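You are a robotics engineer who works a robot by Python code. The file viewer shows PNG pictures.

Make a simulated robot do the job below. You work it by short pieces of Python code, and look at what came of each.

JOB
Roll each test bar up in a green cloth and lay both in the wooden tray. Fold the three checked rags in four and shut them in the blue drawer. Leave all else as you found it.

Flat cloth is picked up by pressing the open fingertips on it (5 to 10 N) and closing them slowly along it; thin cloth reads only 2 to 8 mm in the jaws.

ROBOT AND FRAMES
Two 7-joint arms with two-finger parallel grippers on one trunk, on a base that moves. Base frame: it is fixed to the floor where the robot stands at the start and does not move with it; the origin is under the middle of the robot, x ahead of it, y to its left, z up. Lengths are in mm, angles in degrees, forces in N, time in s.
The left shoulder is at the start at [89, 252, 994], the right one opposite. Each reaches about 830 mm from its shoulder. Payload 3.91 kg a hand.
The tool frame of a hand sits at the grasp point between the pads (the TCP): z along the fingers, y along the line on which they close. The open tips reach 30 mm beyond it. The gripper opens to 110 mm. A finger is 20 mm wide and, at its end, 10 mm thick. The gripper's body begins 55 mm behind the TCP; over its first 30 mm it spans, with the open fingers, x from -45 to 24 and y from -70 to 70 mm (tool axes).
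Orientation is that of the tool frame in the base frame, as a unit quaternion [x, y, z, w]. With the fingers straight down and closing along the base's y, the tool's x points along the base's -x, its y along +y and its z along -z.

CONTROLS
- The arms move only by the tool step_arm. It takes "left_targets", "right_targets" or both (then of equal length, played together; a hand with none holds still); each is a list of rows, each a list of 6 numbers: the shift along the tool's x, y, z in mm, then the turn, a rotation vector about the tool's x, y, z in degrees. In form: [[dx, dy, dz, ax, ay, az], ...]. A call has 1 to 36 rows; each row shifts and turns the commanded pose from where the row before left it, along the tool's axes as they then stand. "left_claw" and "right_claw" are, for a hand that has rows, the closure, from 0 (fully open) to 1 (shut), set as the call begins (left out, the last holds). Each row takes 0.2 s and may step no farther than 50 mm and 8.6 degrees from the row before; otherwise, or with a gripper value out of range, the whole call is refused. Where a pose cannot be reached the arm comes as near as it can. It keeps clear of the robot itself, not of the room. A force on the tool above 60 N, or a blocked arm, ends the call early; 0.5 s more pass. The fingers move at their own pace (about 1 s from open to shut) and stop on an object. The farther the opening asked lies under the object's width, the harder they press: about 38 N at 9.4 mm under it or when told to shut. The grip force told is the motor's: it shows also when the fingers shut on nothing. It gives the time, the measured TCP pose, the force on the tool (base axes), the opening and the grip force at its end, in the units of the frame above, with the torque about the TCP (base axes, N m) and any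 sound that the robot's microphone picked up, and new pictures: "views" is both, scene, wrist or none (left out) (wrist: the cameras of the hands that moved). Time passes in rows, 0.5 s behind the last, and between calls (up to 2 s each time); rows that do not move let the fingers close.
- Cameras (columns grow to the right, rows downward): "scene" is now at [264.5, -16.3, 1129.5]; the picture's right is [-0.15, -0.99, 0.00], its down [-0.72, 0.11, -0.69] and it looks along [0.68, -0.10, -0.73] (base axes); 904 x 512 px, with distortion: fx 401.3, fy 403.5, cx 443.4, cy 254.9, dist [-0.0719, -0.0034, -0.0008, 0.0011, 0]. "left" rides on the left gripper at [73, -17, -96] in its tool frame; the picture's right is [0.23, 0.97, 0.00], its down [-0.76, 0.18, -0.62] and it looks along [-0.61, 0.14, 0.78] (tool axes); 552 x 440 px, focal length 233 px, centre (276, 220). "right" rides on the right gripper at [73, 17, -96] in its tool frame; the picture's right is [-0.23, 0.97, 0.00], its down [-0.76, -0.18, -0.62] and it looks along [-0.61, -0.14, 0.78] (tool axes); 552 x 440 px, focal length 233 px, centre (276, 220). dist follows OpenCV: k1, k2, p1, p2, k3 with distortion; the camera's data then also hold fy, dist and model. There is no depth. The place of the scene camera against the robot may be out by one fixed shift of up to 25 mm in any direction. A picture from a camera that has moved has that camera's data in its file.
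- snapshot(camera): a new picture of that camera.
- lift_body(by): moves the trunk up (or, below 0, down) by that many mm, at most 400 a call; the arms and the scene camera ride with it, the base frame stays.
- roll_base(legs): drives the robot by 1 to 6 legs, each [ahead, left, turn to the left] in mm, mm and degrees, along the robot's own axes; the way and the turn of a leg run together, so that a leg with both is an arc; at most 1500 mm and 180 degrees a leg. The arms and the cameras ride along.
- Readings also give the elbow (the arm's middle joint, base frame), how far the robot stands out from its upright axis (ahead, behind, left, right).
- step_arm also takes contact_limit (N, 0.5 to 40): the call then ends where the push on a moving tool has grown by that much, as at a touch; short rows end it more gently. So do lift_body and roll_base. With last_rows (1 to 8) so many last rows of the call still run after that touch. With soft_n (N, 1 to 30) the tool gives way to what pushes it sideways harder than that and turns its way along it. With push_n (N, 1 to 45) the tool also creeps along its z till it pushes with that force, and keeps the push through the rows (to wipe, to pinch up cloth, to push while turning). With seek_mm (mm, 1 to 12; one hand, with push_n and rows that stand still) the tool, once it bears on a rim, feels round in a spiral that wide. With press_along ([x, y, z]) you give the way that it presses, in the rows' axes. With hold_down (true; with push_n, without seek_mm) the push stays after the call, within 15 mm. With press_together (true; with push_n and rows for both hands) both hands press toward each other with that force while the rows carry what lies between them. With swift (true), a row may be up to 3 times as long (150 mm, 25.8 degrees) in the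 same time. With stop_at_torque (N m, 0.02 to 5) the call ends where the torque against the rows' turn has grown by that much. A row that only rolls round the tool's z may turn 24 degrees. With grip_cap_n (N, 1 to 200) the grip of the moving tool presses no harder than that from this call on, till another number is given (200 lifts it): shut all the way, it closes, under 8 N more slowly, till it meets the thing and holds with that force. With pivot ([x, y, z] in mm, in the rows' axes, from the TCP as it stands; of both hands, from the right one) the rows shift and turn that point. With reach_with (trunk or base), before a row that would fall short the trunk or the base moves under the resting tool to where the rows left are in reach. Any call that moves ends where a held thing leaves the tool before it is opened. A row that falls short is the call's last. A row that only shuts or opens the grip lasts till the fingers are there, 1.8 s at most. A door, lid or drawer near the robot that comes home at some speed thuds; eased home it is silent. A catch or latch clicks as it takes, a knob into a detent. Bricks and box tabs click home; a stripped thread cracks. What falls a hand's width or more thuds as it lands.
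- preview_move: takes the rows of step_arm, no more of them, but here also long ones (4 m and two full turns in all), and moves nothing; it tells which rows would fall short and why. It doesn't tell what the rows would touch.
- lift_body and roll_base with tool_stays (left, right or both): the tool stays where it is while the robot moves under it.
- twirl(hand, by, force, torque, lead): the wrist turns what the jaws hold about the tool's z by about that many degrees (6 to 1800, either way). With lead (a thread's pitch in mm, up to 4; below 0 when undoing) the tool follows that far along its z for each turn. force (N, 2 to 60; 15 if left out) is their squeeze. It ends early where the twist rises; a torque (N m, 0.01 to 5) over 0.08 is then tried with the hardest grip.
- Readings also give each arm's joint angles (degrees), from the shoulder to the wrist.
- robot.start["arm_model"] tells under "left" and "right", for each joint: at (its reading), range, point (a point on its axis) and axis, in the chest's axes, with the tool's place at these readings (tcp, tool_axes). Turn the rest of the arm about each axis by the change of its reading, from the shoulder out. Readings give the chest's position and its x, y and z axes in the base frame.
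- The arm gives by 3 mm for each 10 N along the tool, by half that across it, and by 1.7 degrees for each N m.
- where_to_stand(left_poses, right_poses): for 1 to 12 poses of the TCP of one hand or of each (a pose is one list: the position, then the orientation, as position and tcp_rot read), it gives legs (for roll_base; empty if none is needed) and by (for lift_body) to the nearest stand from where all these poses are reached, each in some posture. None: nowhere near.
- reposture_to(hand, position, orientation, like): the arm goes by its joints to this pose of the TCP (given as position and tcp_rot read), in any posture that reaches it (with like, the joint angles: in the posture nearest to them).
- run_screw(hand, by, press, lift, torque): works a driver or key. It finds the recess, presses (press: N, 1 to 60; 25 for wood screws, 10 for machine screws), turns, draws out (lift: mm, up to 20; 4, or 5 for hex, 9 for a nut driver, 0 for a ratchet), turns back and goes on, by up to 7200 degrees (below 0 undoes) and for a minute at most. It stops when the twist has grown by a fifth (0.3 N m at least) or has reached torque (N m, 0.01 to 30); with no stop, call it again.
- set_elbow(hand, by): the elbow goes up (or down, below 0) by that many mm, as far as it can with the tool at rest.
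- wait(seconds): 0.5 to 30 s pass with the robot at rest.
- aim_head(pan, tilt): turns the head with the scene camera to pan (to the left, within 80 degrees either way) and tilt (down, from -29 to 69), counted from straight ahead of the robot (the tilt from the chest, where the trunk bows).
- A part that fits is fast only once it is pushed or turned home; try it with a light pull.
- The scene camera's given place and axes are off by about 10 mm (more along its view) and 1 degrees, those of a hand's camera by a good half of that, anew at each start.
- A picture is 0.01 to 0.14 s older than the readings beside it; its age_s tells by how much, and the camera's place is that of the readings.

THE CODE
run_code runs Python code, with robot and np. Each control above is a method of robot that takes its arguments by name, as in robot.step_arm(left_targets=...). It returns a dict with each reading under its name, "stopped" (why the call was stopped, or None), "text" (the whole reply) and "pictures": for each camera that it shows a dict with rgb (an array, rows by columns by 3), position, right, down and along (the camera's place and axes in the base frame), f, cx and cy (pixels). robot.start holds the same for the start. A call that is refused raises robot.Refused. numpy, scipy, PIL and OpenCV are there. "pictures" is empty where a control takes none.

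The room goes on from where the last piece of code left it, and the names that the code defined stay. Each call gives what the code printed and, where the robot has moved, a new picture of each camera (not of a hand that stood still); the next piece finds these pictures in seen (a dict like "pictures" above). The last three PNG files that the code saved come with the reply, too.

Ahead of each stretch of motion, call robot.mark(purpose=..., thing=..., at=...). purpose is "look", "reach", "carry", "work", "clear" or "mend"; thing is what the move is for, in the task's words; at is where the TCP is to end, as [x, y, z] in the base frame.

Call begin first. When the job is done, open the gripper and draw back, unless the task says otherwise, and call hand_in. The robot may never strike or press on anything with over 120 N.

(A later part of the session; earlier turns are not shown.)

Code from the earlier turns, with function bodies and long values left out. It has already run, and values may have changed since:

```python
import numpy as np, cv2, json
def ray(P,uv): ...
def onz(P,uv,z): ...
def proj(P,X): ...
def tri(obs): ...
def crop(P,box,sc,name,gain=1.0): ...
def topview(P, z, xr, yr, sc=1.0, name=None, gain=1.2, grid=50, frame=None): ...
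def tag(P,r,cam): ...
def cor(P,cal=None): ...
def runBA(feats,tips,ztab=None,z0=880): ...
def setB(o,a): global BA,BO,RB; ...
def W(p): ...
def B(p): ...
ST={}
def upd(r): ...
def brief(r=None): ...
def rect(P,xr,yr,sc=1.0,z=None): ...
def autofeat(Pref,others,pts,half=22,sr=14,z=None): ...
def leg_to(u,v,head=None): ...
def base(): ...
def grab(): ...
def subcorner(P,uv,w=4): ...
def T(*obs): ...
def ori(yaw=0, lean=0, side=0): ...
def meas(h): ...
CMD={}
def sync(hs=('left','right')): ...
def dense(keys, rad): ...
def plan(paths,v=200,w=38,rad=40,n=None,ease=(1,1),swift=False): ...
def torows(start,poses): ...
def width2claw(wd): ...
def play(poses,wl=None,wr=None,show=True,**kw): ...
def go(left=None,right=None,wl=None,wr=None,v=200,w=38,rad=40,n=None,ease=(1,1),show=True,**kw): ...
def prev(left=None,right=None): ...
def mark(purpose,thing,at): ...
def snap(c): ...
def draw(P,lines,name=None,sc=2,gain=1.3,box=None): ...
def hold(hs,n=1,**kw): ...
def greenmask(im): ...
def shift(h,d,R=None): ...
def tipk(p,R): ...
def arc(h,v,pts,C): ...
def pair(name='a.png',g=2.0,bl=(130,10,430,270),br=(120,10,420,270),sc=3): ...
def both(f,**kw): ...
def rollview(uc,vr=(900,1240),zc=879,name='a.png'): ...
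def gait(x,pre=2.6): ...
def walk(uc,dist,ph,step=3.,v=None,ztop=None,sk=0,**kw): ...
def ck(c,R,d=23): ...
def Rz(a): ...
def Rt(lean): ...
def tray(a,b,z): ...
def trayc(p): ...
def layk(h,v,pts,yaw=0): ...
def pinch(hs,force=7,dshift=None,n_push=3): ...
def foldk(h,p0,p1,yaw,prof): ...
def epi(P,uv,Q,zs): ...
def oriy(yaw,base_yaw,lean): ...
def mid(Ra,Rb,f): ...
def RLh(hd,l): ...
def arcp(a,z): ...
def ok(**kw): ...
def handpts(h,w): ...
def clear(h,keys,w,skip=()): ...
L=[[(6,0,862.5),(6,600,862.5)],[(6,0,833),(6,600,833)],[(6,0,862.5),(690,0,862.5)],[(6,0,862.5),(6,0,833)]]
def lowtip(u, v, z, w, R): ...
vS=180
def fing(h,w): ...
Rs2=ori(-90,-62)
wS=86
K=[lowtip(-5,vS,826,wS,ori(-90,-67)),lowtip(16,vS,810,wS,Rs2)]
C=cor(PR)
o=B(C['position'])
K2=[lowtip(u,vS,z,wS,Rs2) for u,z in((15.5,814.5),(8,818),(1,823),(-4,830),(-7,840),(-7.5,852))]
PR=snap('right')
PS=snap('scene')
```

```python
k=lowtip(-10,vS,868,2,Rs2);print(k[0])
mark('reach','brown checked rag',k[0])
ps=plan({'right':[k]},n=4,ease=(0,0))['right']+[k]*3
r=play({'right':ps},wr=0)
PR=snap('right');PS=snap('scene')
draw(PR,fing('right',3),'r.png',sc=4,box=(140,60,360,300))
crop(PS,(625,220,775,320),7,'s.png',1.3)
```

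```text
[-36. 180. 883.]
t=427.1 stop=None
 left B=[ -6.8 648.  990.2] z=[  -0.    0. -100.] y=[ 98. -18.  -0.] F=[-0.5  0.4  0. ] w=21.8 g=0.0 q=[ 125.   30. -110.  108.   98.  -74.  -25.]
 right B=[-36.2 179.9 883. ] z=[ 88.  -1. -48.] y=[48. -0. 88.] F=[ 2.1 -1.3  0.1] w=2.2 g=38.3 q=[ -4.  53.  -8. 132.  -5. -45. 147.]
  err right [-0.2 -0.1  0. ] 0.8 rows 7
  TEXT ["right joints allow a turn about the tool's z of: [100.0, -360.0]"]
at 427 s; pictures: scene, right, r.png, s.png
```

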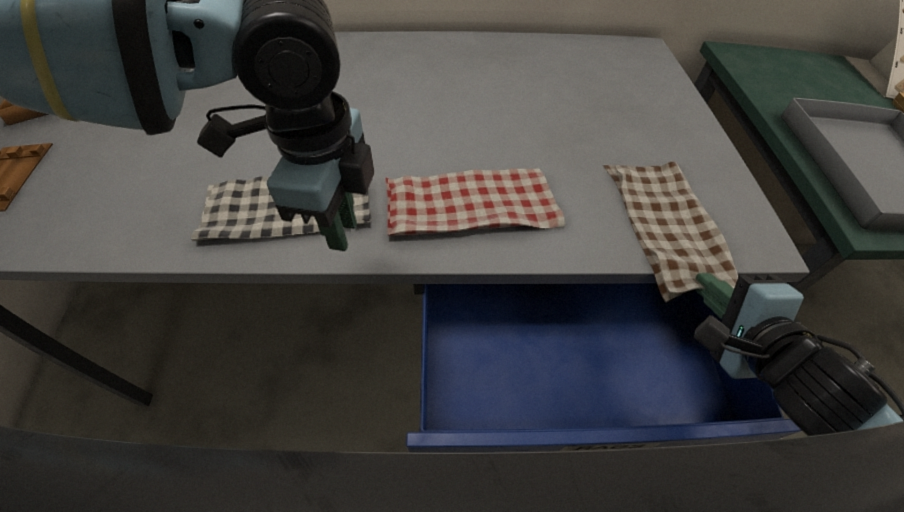

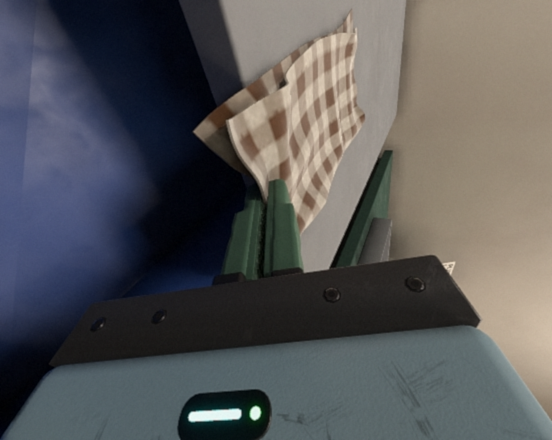

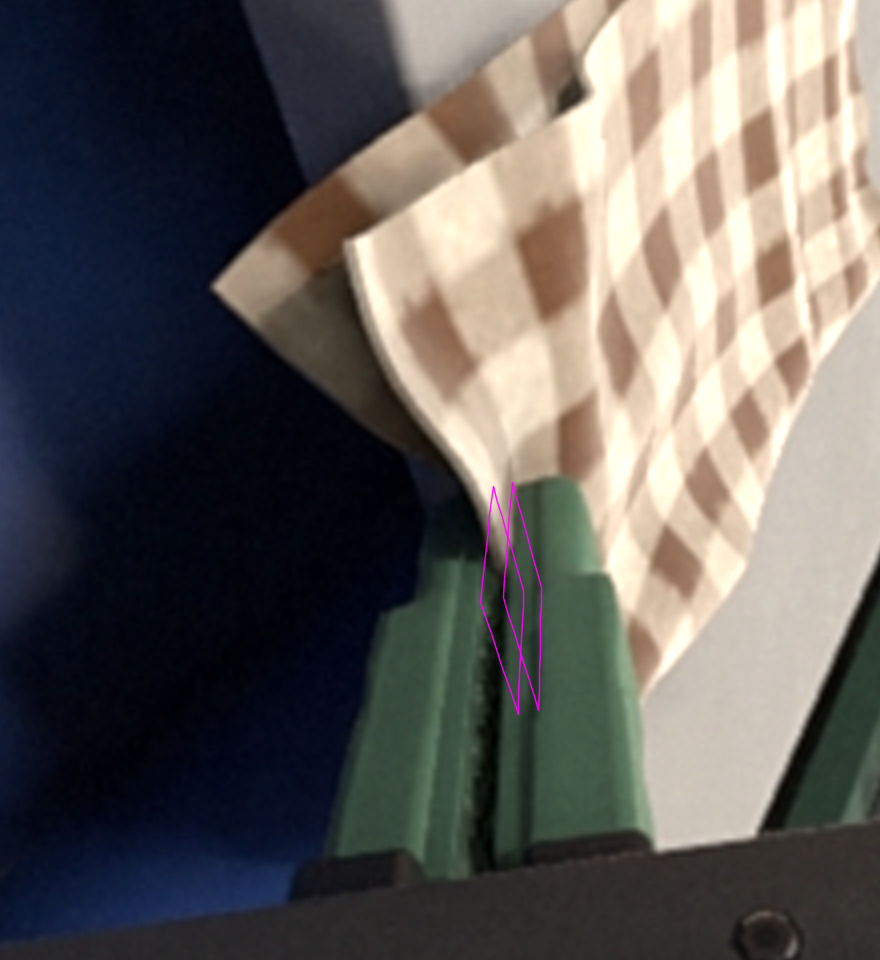

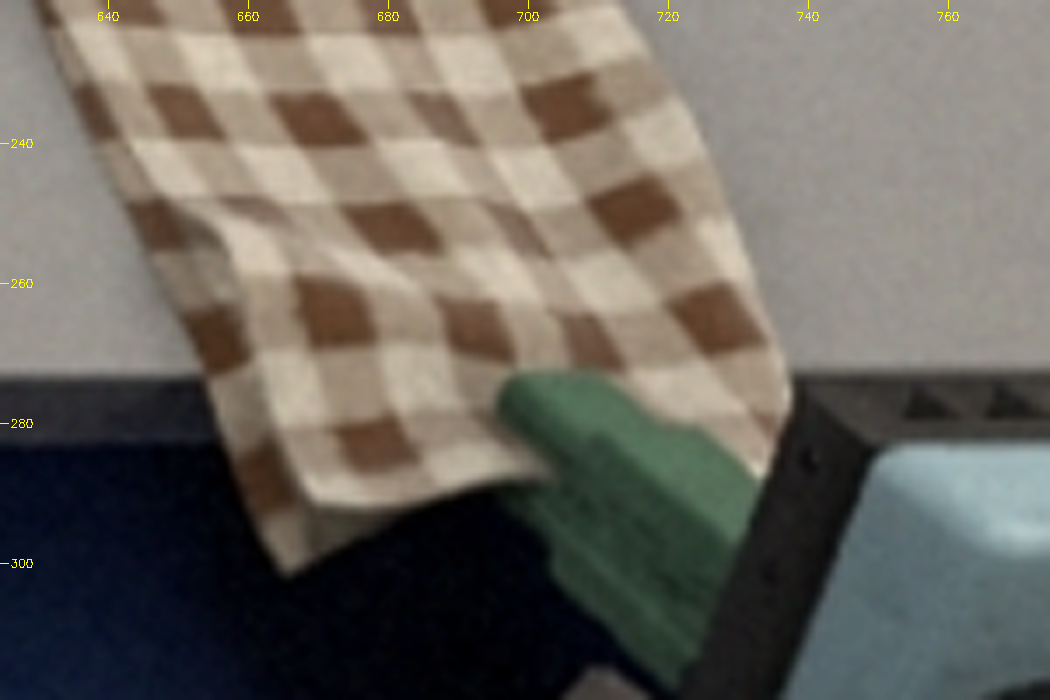

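```python
K=[tipk((-8,vS,895),ori(-90,-56)),tipk((2,vS,935),ori(-90,-46))]
print(ok(right=K))
mark('carry','brown checked rag',K[-1][0])
r=go(right=K,v=100,w=25,rad=15)
PR=snap('right');PS=snap('scene')
crop(PR,(120,20,400,300),3.5,'r.png',1.3)
crop(PS,(590,150,790,330),5,'s.png',1.3)
```

```text
(True, 'every row is in reach')
t=428.8 stop=None
 left B=[ -6.8 648.  990.2] z=[  -0.    0. -100.] y=[ 98. -18.  -0.] F=[-0.7  0.3  0. ] w=21.8 g=0.0 q=[ 125.   30. -110.  108.   98.  -74.  -25.]
 right B=[-19.8 179.7 955.7] z=[ 71.  -0. -70.] y=[70. -0. 71.] F=[ 1.3 -0.9  0.1] w=2.2 g=37.6 q=[ 18.  67. -11. 137.  30. -68. 142.]
  err right [-0.2 -0.3 -0.1] 0.7 rows 6
  TEXT ["right joints allow a turn about the tool's z of: [110.0, -330.0]"]
at 429 s; pictures: scene, right, r.png, s.png
```

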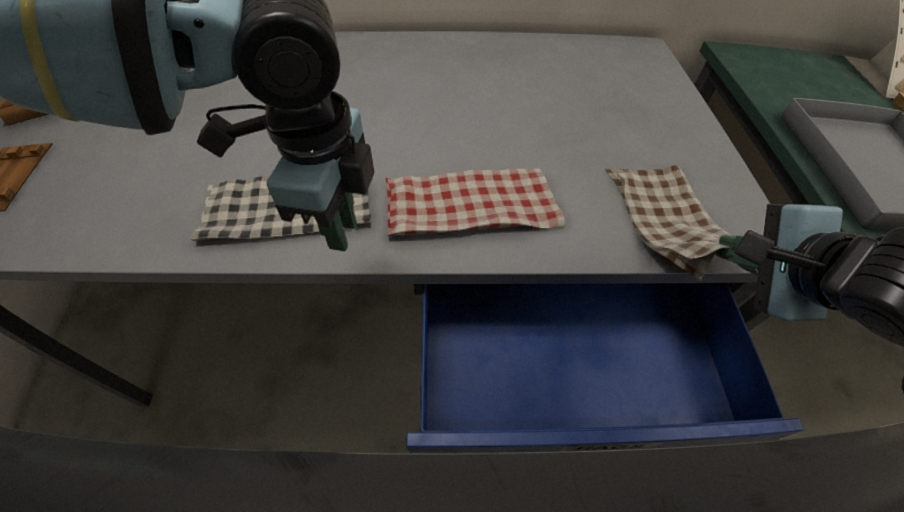

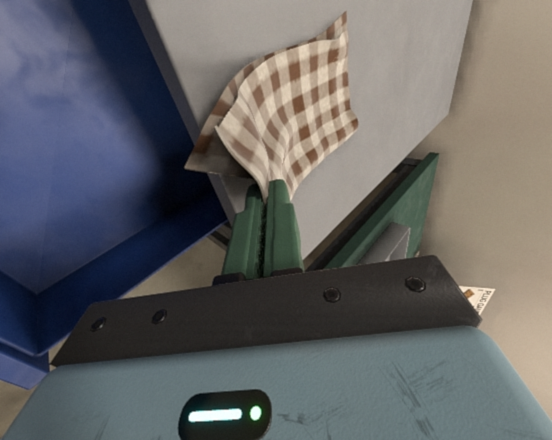

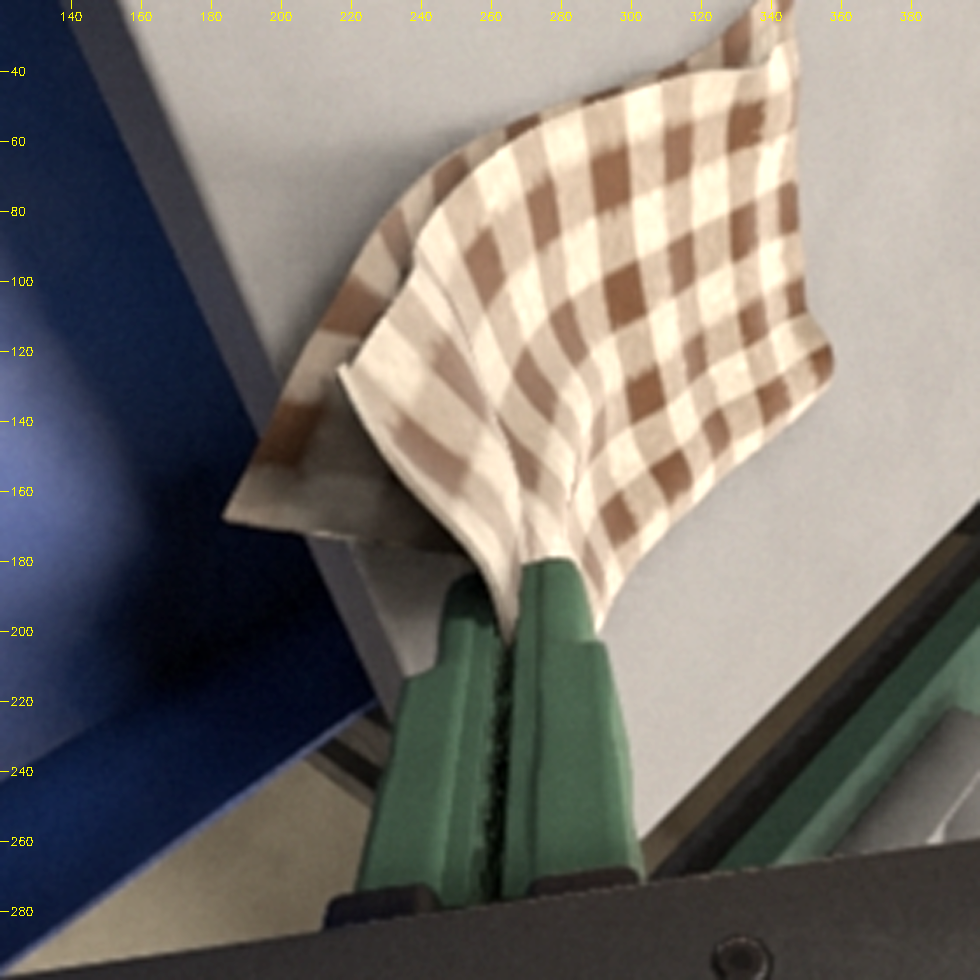

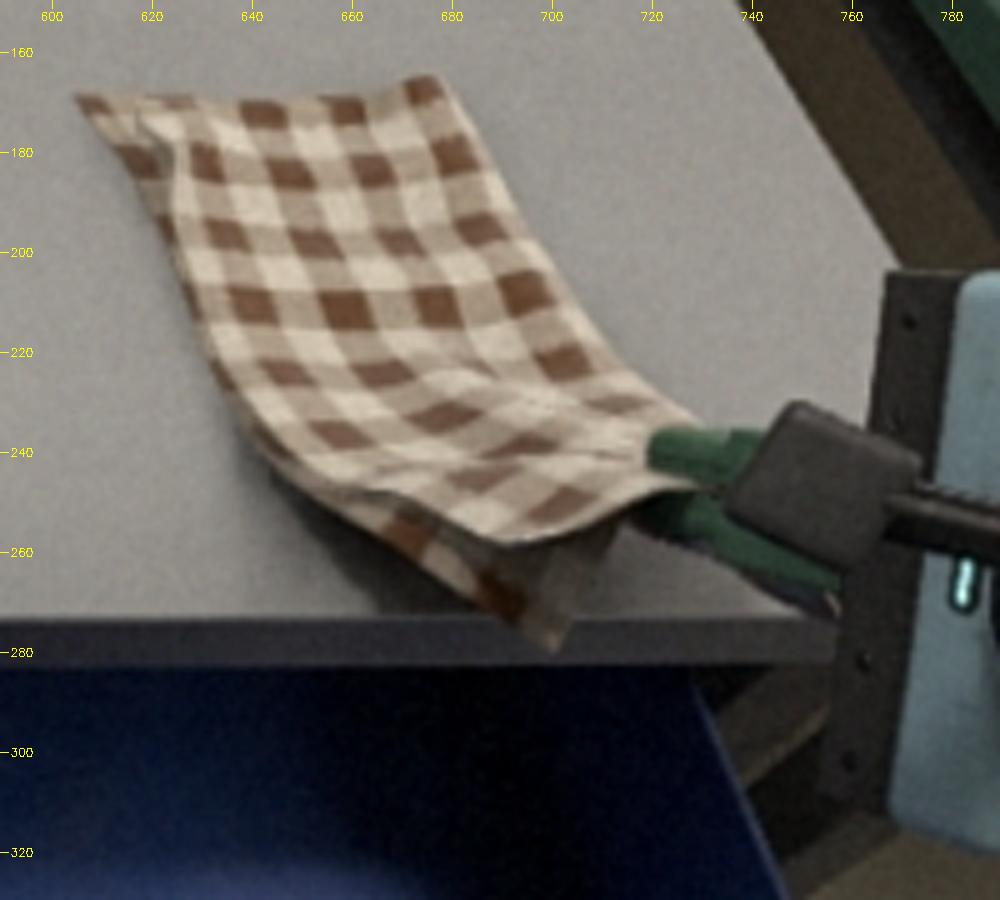

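```python
for n,a,b in [('low corner',(700,280),(184,168)),('top corner',(691,258),(217,125)),('far low',(604.5,168.5),(346,12))]:
    print(n,T((PS,a),(PR,b)))
print(epi(PR,(252,177),PS,[900,910,920,930,940]))
ims=[snap('scene')['rgb'].astype(float) for _ in range(4)]
A=np.mean(ims,0);A=(255*(A/255)**0.55).astype(np.uint8)
crop(A,(675,225,765,290),11,'s.png',1.0)
ims=[snap('right')['rgb'].astype(float) for _ in range(4)]
A=np.mean(ims,0);A=(255*(A/255)**0.55).astype(np.uint8)
crop(A,(215,150,295,215),12,'r.png',1.0)
```

```text
low corner (array([-25.9, 207.5, 895.5]), [array([1.5, 1.4]), array([ 1.8, -3.4])])
top corner (array([ -6.4, 226.3, 917.7]), [array([0.3, 0.8]), array([ 1.6, -1.1])])
far low (array([229.5, 258.4, 849.3]), [array([ 0., -0.]), array([-0.1, -0. ])])
[(900, array([ 14., 178., 900.]), array([713., 254.])), (910, array([  8., 183., 910.]), array([715., 253.])), (920, array([  2., 189., 920.]), array([717., 252.])), (930, array([ -4., 195., 930.]), array([719., 252.])), (940, array([-10., 200., 940.]), array([721., 251.]))]
at 429 s; pictures: s.png, r.png
```

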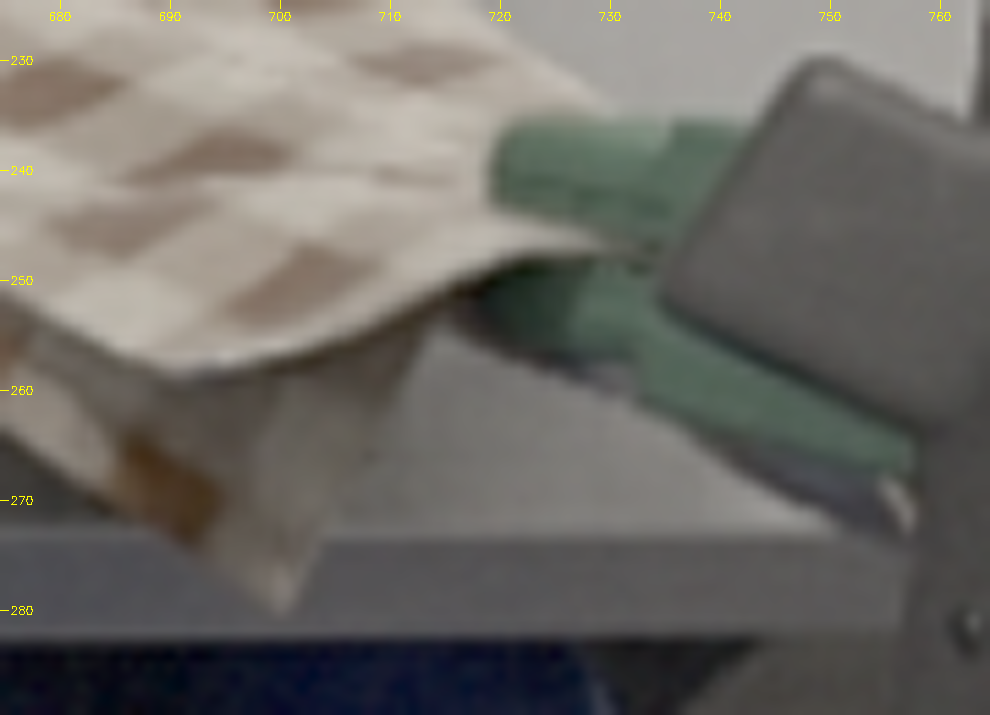

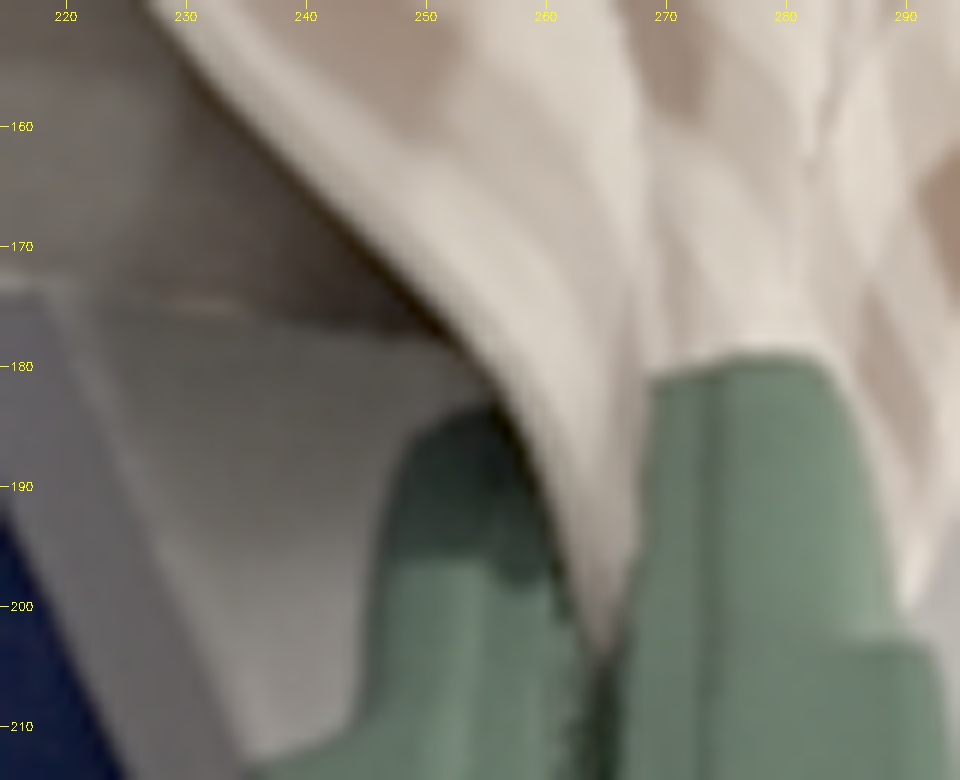

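```python
PRa,PSa=PR,PS
K=[tipk((22,vS,985),ori(-90,-30))]
print(ok(right=K))
mark('carry','brown checked rag',K[-1][0])
r=go(right=K,v=90,w=25,rad=15)
PR=snap('right');PS=snap('scene')
ims=[snap('scene')['rgb'].astype(float) for _ in range(3)]
A=np.mean(ims,0);A=(255*(A/255)**0.65).astype(np.uint8)
crop(A,(610,150,810,300),5,'s.png',1.0)
ims=[snap('right')['rgb'].astype(float) for _ in range(3)]
A=np.mean(ims,0);A=(255*(A/255)**0.65).astype(np.uint8)
crop(A,(160,30,400,260),4,'r.png',1.0)
```

```text
(True, 'every row is in reach')
t=430.4 stop=None
 left B=[ -6.7 648.  990.1] z=[  -0.    0. -100.] y=[ 98. -18.  -0.] F=[-0.6  0.4  0. ] w=21.8 g=0.0 q=[ 125.   30. -110.  108.   98.  -74.  -25.]
 right B=[   7.1  179.9 1010.5] z=[ 49.   0. -87.] y=[87. -1. 49.] F=[ 0.5 -0.9  0.2] w=2.2 g=38.0 q=[ 48.  60. -19. 128.  55. -93. 132.]
  err right [ 0.1 -0.1 -0.5] 0.8 rows 6
  TEXT ["right joints allow a turn about the tool's z of: [60.0, -310.0]"]
at 431 s; pictures: scene, right, s.png, r.png
```

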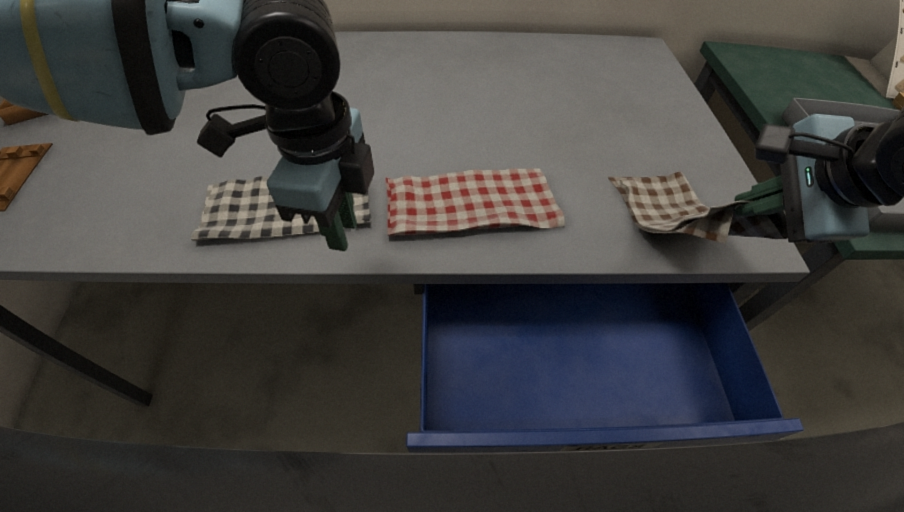

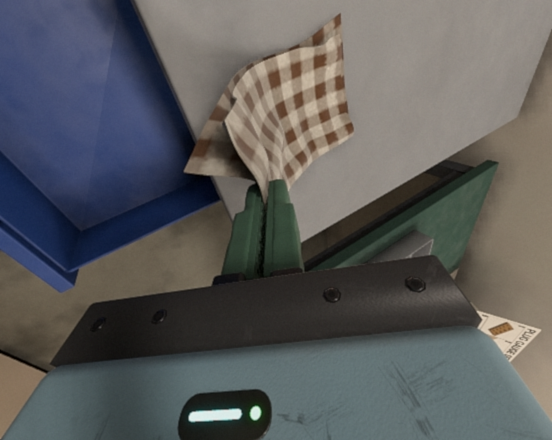

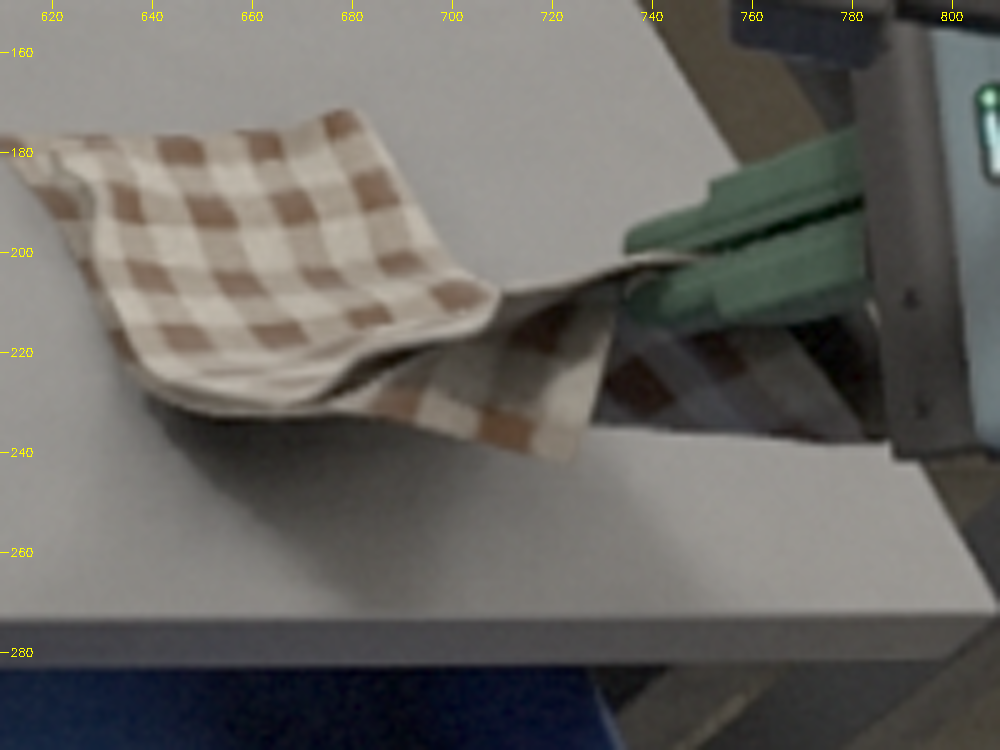

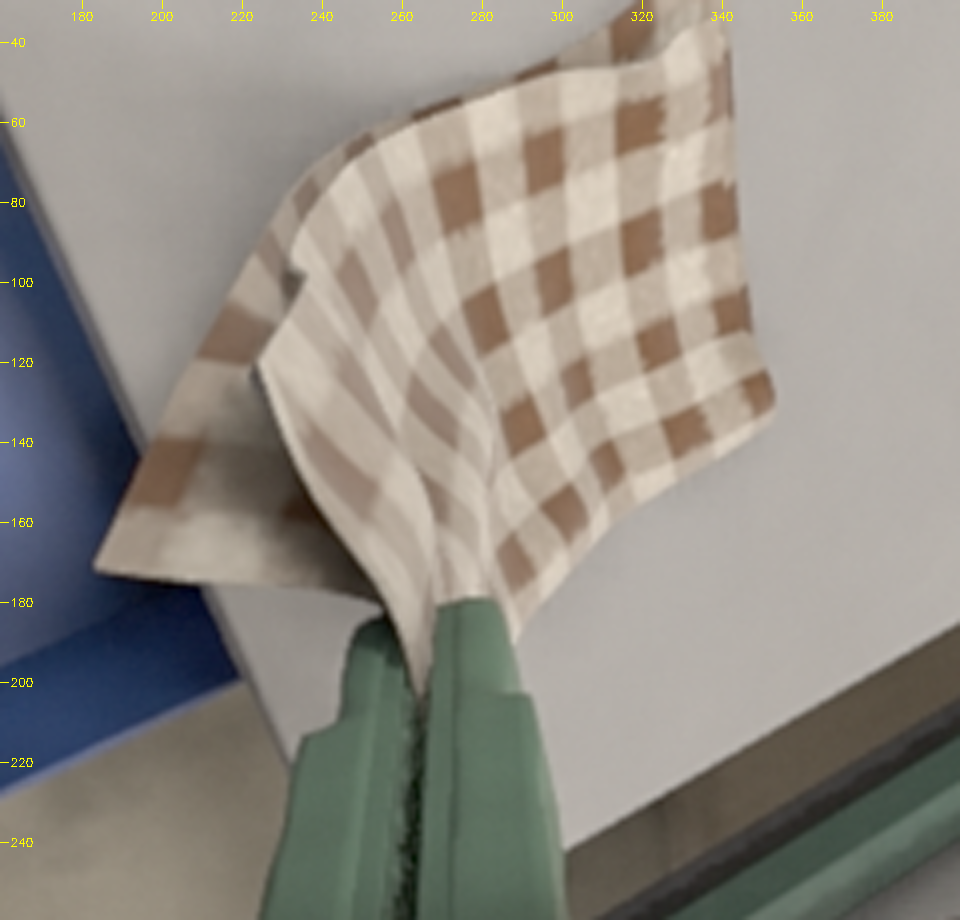

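```python
for K in ([tipk((40,vS,1060),ori(-90,-20)),tipk((15,190,1115),ori(-75,-15)),tipk((-50,225,1110),ori(-40,-10)),tipk((-88,270,1040),ori(0,0)),tipk((-88,275,990),ori(0,0))],):
    ps=plan({'right':K},150,35,30)['right'];print(len(ps));prev(right=ps)
print(B(ST['right_elbow']))
print(robot.start['arm_model']['right'])
```

```text
20
every row is in reach
[-301.3   -5.5 1055.9]
{'at': [149.0, 55.82, -97.95, 102.73, 104.93, -97.44, 47.23], 'range': [[-66.0, 170.0], [-23.0, 147.0], [-147.0, 147.0], [2.0, 144.0], [-164.0, 164.0], [-115.0, 115.0], [-172.0, 172.0]], 'point': [[20.0, -182.0, 0.0], [20.0, -252.0, 0.0], [48.9, -334.6, 48.1], [132.5, -510.6, 179.2], [190.1, -459.9, 247.5], [286.9, -308.4, 354.0], [319.6, -308.1, 309.7]], 'axis': [[0.0, -1.0, 0.0], [0.8572, 0.0, -0.515], [0.2893, -0.8273, 0.4816], [-0.79, 0.0777, 0.6081], [0.4634, 0.7251, 0.5094], [0.5914, -0.6812, 0.4316], [0.5943, 0.0064, -0.8042]], 'slides': [False, False, False, False, False, False, False], 'tcp': [399.8, -307.2, 201.2], 'tool_axes': [[-0.8042, 0.0028, -0.5943], [-0.0015, 1.0, 0.0069], [0.5943, 0.0064, -0.8042]]}
at 431 s; pictures: scene
```

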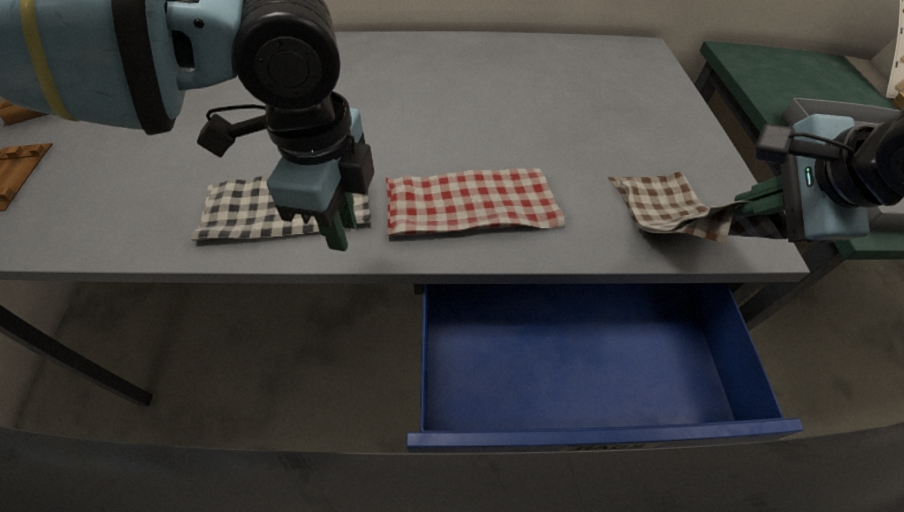

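```python
K=[tipk((42,vS,1065),ori(-90,-20)),tipk((25,185,1125),ori(-80,-14)),tipk((-70,235,1125),ori(-30,-6)),tipk((-88,275,1075),ori(0,0)),tipk((-88,285,1010),ori(0,0))]
ps=plan({'right':K},140,35,30)['right'];print(len(ps),ok(right=ps))
mark('carry','brown checked rag',K[-1][0])
r=play({'right':ps})
PR=snap('right');PS=snap('scene')
crop(PS,(480,150,800,450),3.3,'s.png',1.4)
crop(PR,(100,0,450,300),3,'r.png',1.4)
```

```text
21 (True, 'every row is in reach')
t=435.3 stop=None
 left B=[ -6.8 648.  990.2] z=[  -0.    0. -100.] y=[ 98. -18.  -0.] F=[-0.6  0.4  0. ] w=21.8 g=0.1 q=[ 125.   30. -110.  109.   98.  -74.  -25.]
 right B=[ -86.6  284.8 1040.5] z=[  -1.    0. -100.] y=[  1. 100.   0.] F=[-0.3 -0.5  0.3] w=2.6 g=37.9 q=[ 103.   59.  -74.  130.   94. -100.   71.]
  err right [ 1.4 -0.2  0.5] 0.5 rows 21
  TEXT ["right joints allow a turn about the tool's z of: [100.0, -240.0]"]
at 435 s; pictures: scene, right, s.png, r.png
```

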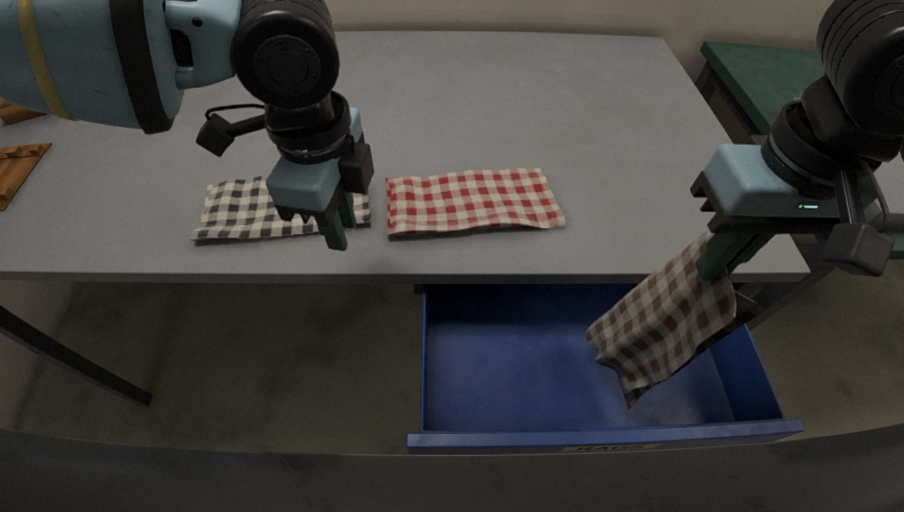

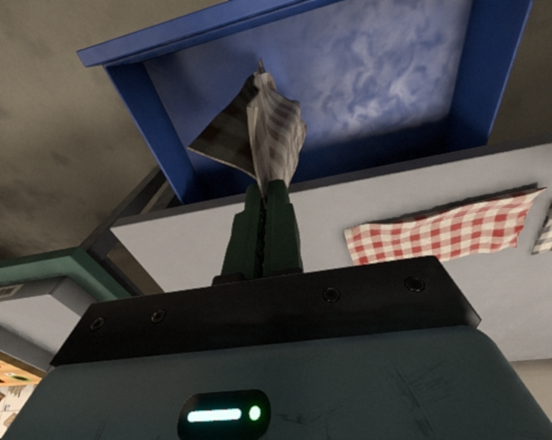

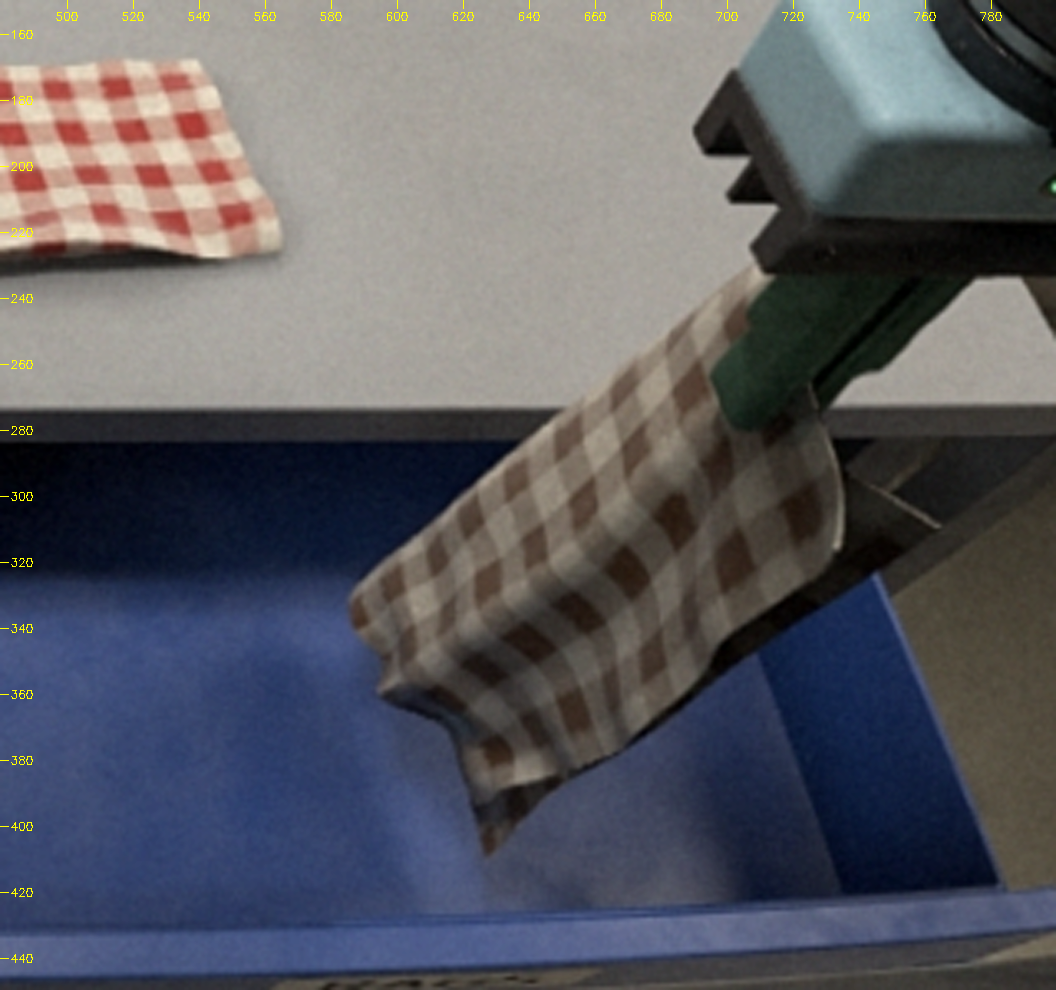

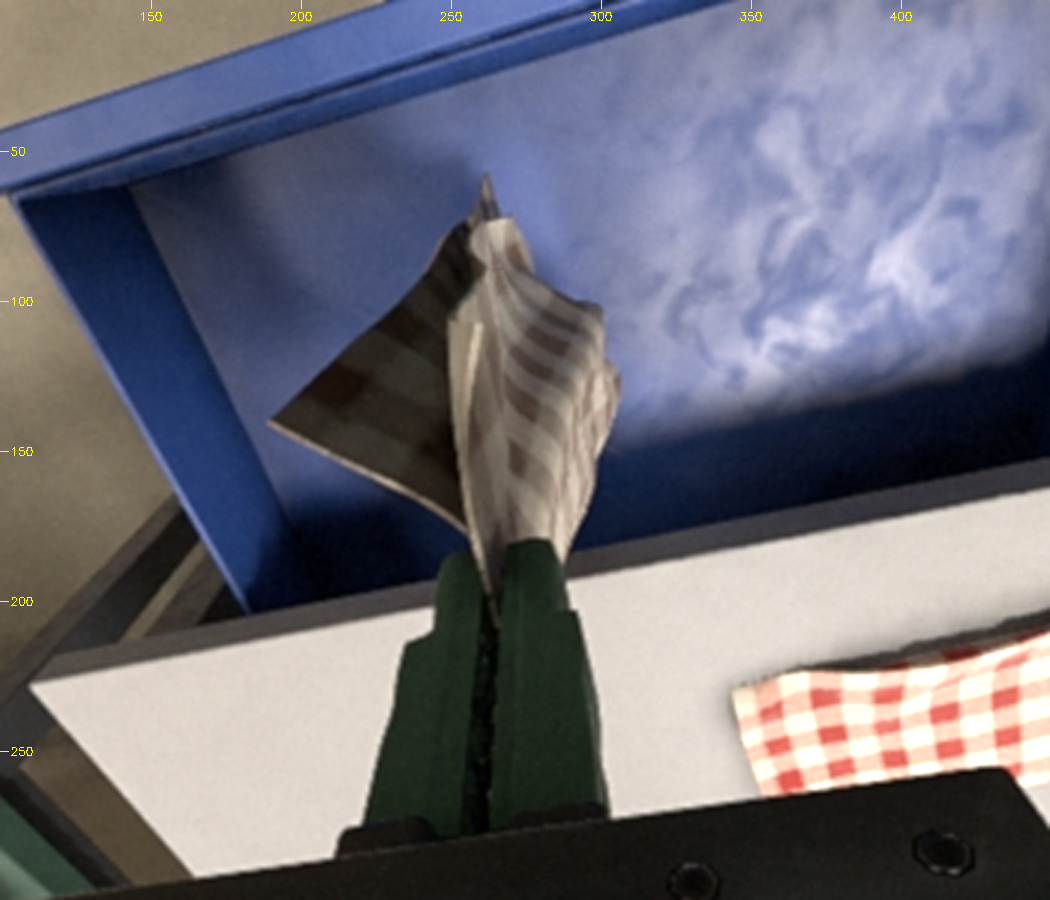

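```python
for n,a,b in [('low corner',(627,409),(261.5,57)),('top corner',(625,389),(270,72)),('mid',(595,360),(300,101)),('crease',(586,336),(307,125)),('upper low corner',(765,309.5),(189,141)),('upper top corner',(733,316),(259,107))]:
    print(n,T((PS,a),(PR,b)))
for z in(715,725,735,745):
    print(z,[np.round(B(onz(cor(PR),uv,z))) for uv in((143,61),(197,175))],[np.round(B(onz(cor(PS),uv,z))) for uv in((710,350),(735,419))])
PL=snap('left')
for z in(715,725,735,745):
    print(z,[np.round(B(onz(cor(PL),uv,z))) for uv in((172,192),(192,276))],np.round(B(onz(cor(PR),(300,15),z))),np.round(B(onz(cor(PR),(143,61),z))))
print([np.round(B(onz(cor(PR),uv,824))) for uv in((105,66),(182,203))])
```

```text
low corner (array([-146.3,  281.2,  752.4]), [array([0.5, 0.7]), array([0.5, 0.7])])
top corner (array([-128.2,  290.4,  781.6]), [array([1.1, 1.7]), array([1.2, 1.8])])
mid (array([-85.2, 322.5, 778. ]), [array([0.7, 1.5]), array([0.8, 1.5])])
crease (array([-49.3, 327.6, 776.6]), [array([0.8, 2.3]), array([1. , 2.2])])
upper low corner (array([-130.1,  253.6, 1016. ]), [array([0.9, 1. ]), array([1.7, 1.6])])
upper top corner (array([-139.3,  294.6, 1023.7]), [array([0.6, 0.9]), array([1.2, 1.8])])
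715 [array([-181.,  102.,  715.]), array([ 13., 100., 715.])] [array([-47.,  99., 715.]), array([-158.,   98.,  715.])]
725 [array([-181.,  107.,  725.]), array([  9., 105., 725.])] [array([-51., 106., 725.]), array([-160.,  106.,  725.])]
735 [array([-180.,  112.,  735.]), array([  5., 110., 735.])] [array([-55., 114., 735.]), array([-162.,  113.,  735.])]
745 [array([-180.,  117.,  745.]), array([  0., 115., 745.])] [array([-59., 121., 745.]), array([-164.,  120.,  745.])]
715 [array([-190.,  488.,  715.]), array([-195.,  249.,  715.])] [-179.  341.  715.] [-181.  102.  715.]
725 [array([-186.,  495.,  725.]), array([-190.,  262.,  725.])] [-179.  341.  725.] [-181.  107.  725.]
735 [array([-181.,  501.,  735.]), array([-186.,  275.,  735.])] [-178.  340.  735.] [-180.  112.  735.]
745 [array([-176.,  507.,  745.]), array([-181.,  288.,  745.])] [-178.  339.  745.] [-180.  117.  745.]
[array([-182.,  111.,  824.]), array([  9., 109., 824.])]
at 436 s; pictures: none, as the robot has not moved
```

```python
ZF=732;uD=-87
K=[tipk((uD,v,ZF+h),ori(0)) for v,h in((281,250),(258,217),(190,170),(120,116))]
ps=plan({'right':K},120,35,25)['right'];print(len(ps),ok(right=ps),clear('right',K,3))
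mark('work','brown checked rag',K[-1][0])
r=play({'right':ps})
PR=snap('right');PS=snap('scene')
crop(PS,(560,250,820,450),4,'s.png',1.6)
crop(PR,(180,0,520,300),3,'r.png',1.5)
```

```text
12 (True, 'every row is in reach') {'front': 86, 'bench': 82, 'wl': 310, 'wr': 23, 'bar': 182}
t=439.0 stop=None
 left B=[ -6.8 648.  990.2] z=[  -0.    0. -100.] y=[ 98. -18.  -0.] F=[-0.7  0.4 -0.1] w=21.8 g=0.0 q=[ 125.   30. -110.  108.   98.  -74.  -25.]
 right B=[-88.3 119.6 877.8] z=[  -1.   -0. -100.] y=[  1. 100.  -0.] F=[-0.3 -0.1  0.5] w=2.6 g=37.8 q=[ 83.  81. -84. 118.  76. -74.  40.]
  err right [-1.3 -0.4 -0.2] 0.5 rows 12
  TEXT ["right joints allow a turn about the tool's z of: [130.0, -210.0]"]
at 439 s; pictures: scene, right, s.png, r.png
```

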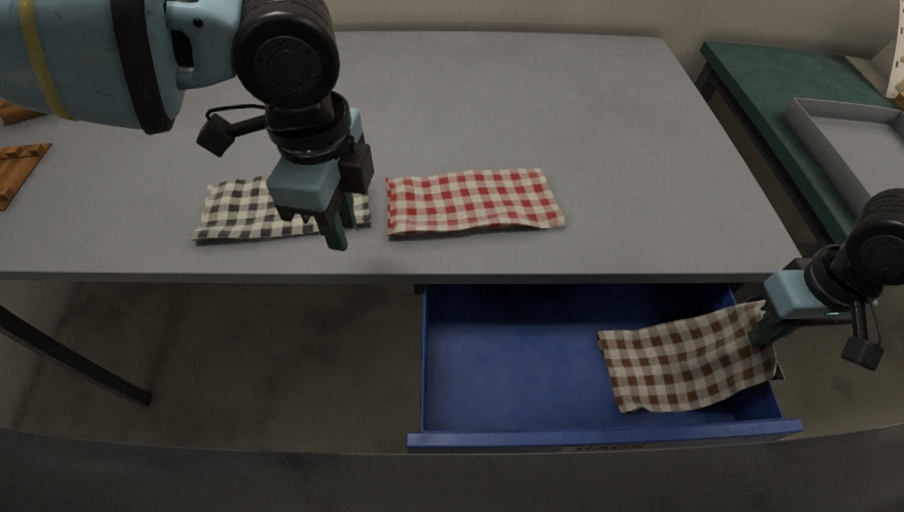

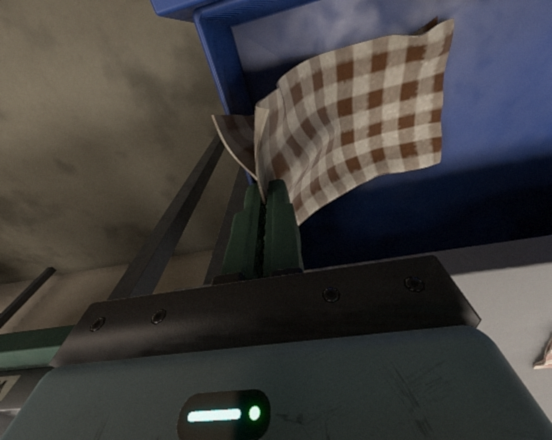

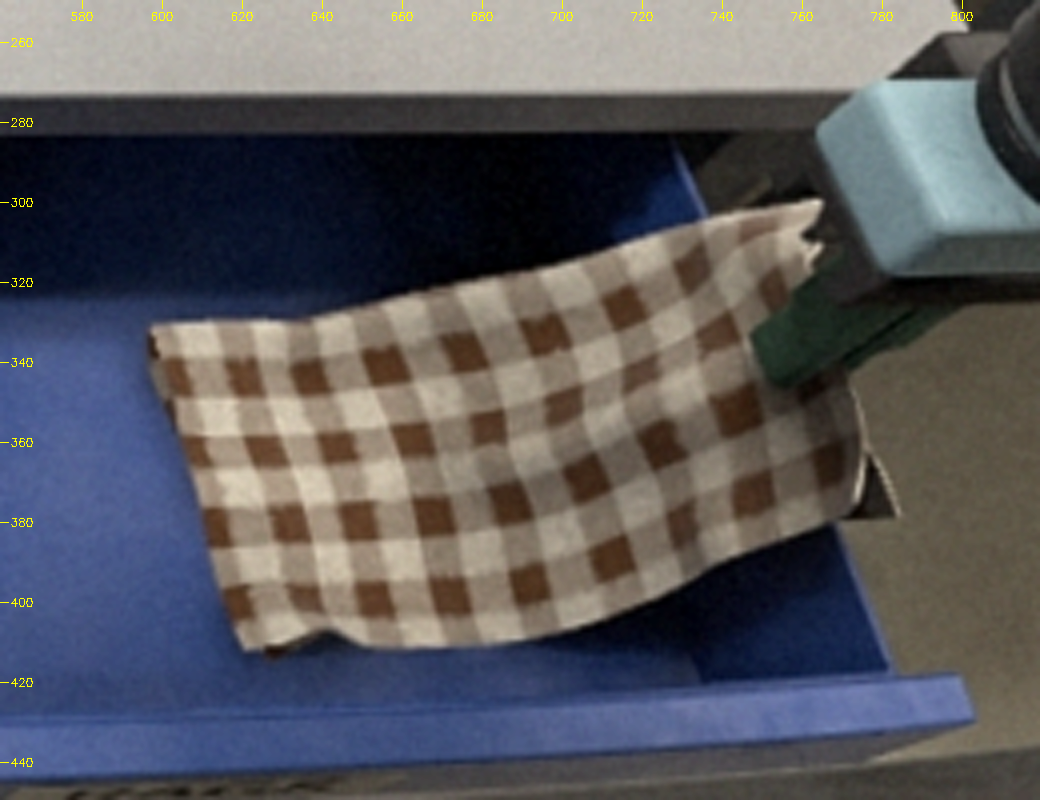

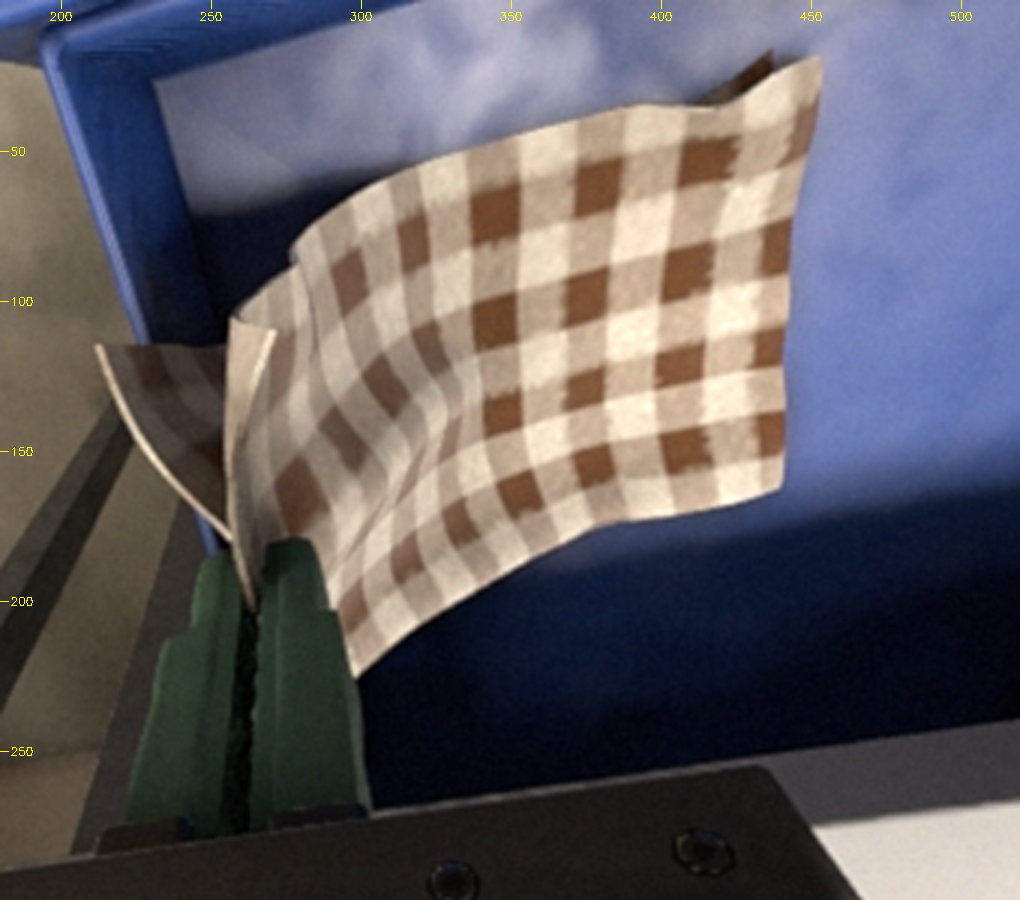

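```python
for n,a,b in [('top open corner',(621,412),(453,18.5)),('low open',(627,414),(437,16.5)),('crease',(597,331),(441,162)),('upper low corner',(785,378.5),(211,114)),('upper top corner',(773,374),(271,110))]:
    print(n,T((PS,a),(PR,b)))
print([np.round(B(onz(cor(PR),uv,738))) for uv in((453,18.5),(443,90),(441,162))],[np.round(B(onz(cor(PS),uv,738))) for uv in((621,412),(597,331))])
```

```text
top open corner (array([-143.5,  279.9,  727.8]), [array([-0. , -0.1]), array([-0. , -0.1])])
low open (array([-146.6,  269.6,  723.7]), [array([0.2, 0.6]), array([0.1, 1.2])])
crease (array([-18.9, 291. , 733.7]), [array([-0. ,  0.1]), array([-0. ,  0.2])])
upper low corner (array([-139.3,  100.1,  840.2]), [array([0.2, 0.5]), array([0.6, 1.1])])
upper top corner (array([-138.9,  134. ,  861.4]), [array([0.1, 0.2]), array([0.2, 0.6])])
[array([-144.,  274.,  738.]), array([-94., 277., 738.]), array([-22., 288., 738.])] [array([-146.,  284.,  738.]), array([-21., 293., 738.])]
at 439 s; pictures: none, as the robot has not moved
```

```python
K=[tipk((uD+2,111,ZF+136),ori(0))]
K2=[tipk((uD+3,135,ZF+128),ori(0,0,3)),tipk((uD+4,163,ZF+108),ori(0,0,10))]
p1=plan({'right':K},n=2)['right'];c0=CMD['right'];CMD['right']=K[-1]
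p2=plan({'right':K2},90,25,15)['right'];CMD['right']=c0
print(ok(right=p1+p2),clear('right',K+K2,3))
mark('work','brown checked rag',K2[-1][0])
r=play({'right':p1+p2})
PR=snap('right');PS=snap('scene')
crop(PS,(560,250,820,450),4,'s.png',1.6)
crop(PR,(150,0,490,300),3,'r.png',1.5)
```

```text
(True, 'every row is in reach') {'front': 88, 'bench': 65, 'wl': 323, 'wr': 30, 'bar': 160}
t=441.0 stop=None
 left B=[ -6.8 648.  990.2] z=[  -0.    0. -100.] y=[ 98. -18.  -0.] F=[-0.7  0.3 -0.1] w=21.8 g=0.2 q=[ 125.   30. -110.  108.   98.  -74.  -25.]
 right B=[-83.8 168.  870. ] z=[ -1. -17. -99.] y=[  0.  99. -17.] F=[-0.3 -0.5  0.6] w=2.6 g=37.9 q=[ 86.  70. -88. 122.  66. -85.  55.]
  err right [-0.8 -0.2  0.5] 0.7 rows 8
  TEXT ["right joints allow a turn about the tool's z of: [120.0, -230.0]"]
at 441 s; pictures: scene, right, s.png, r.png
```

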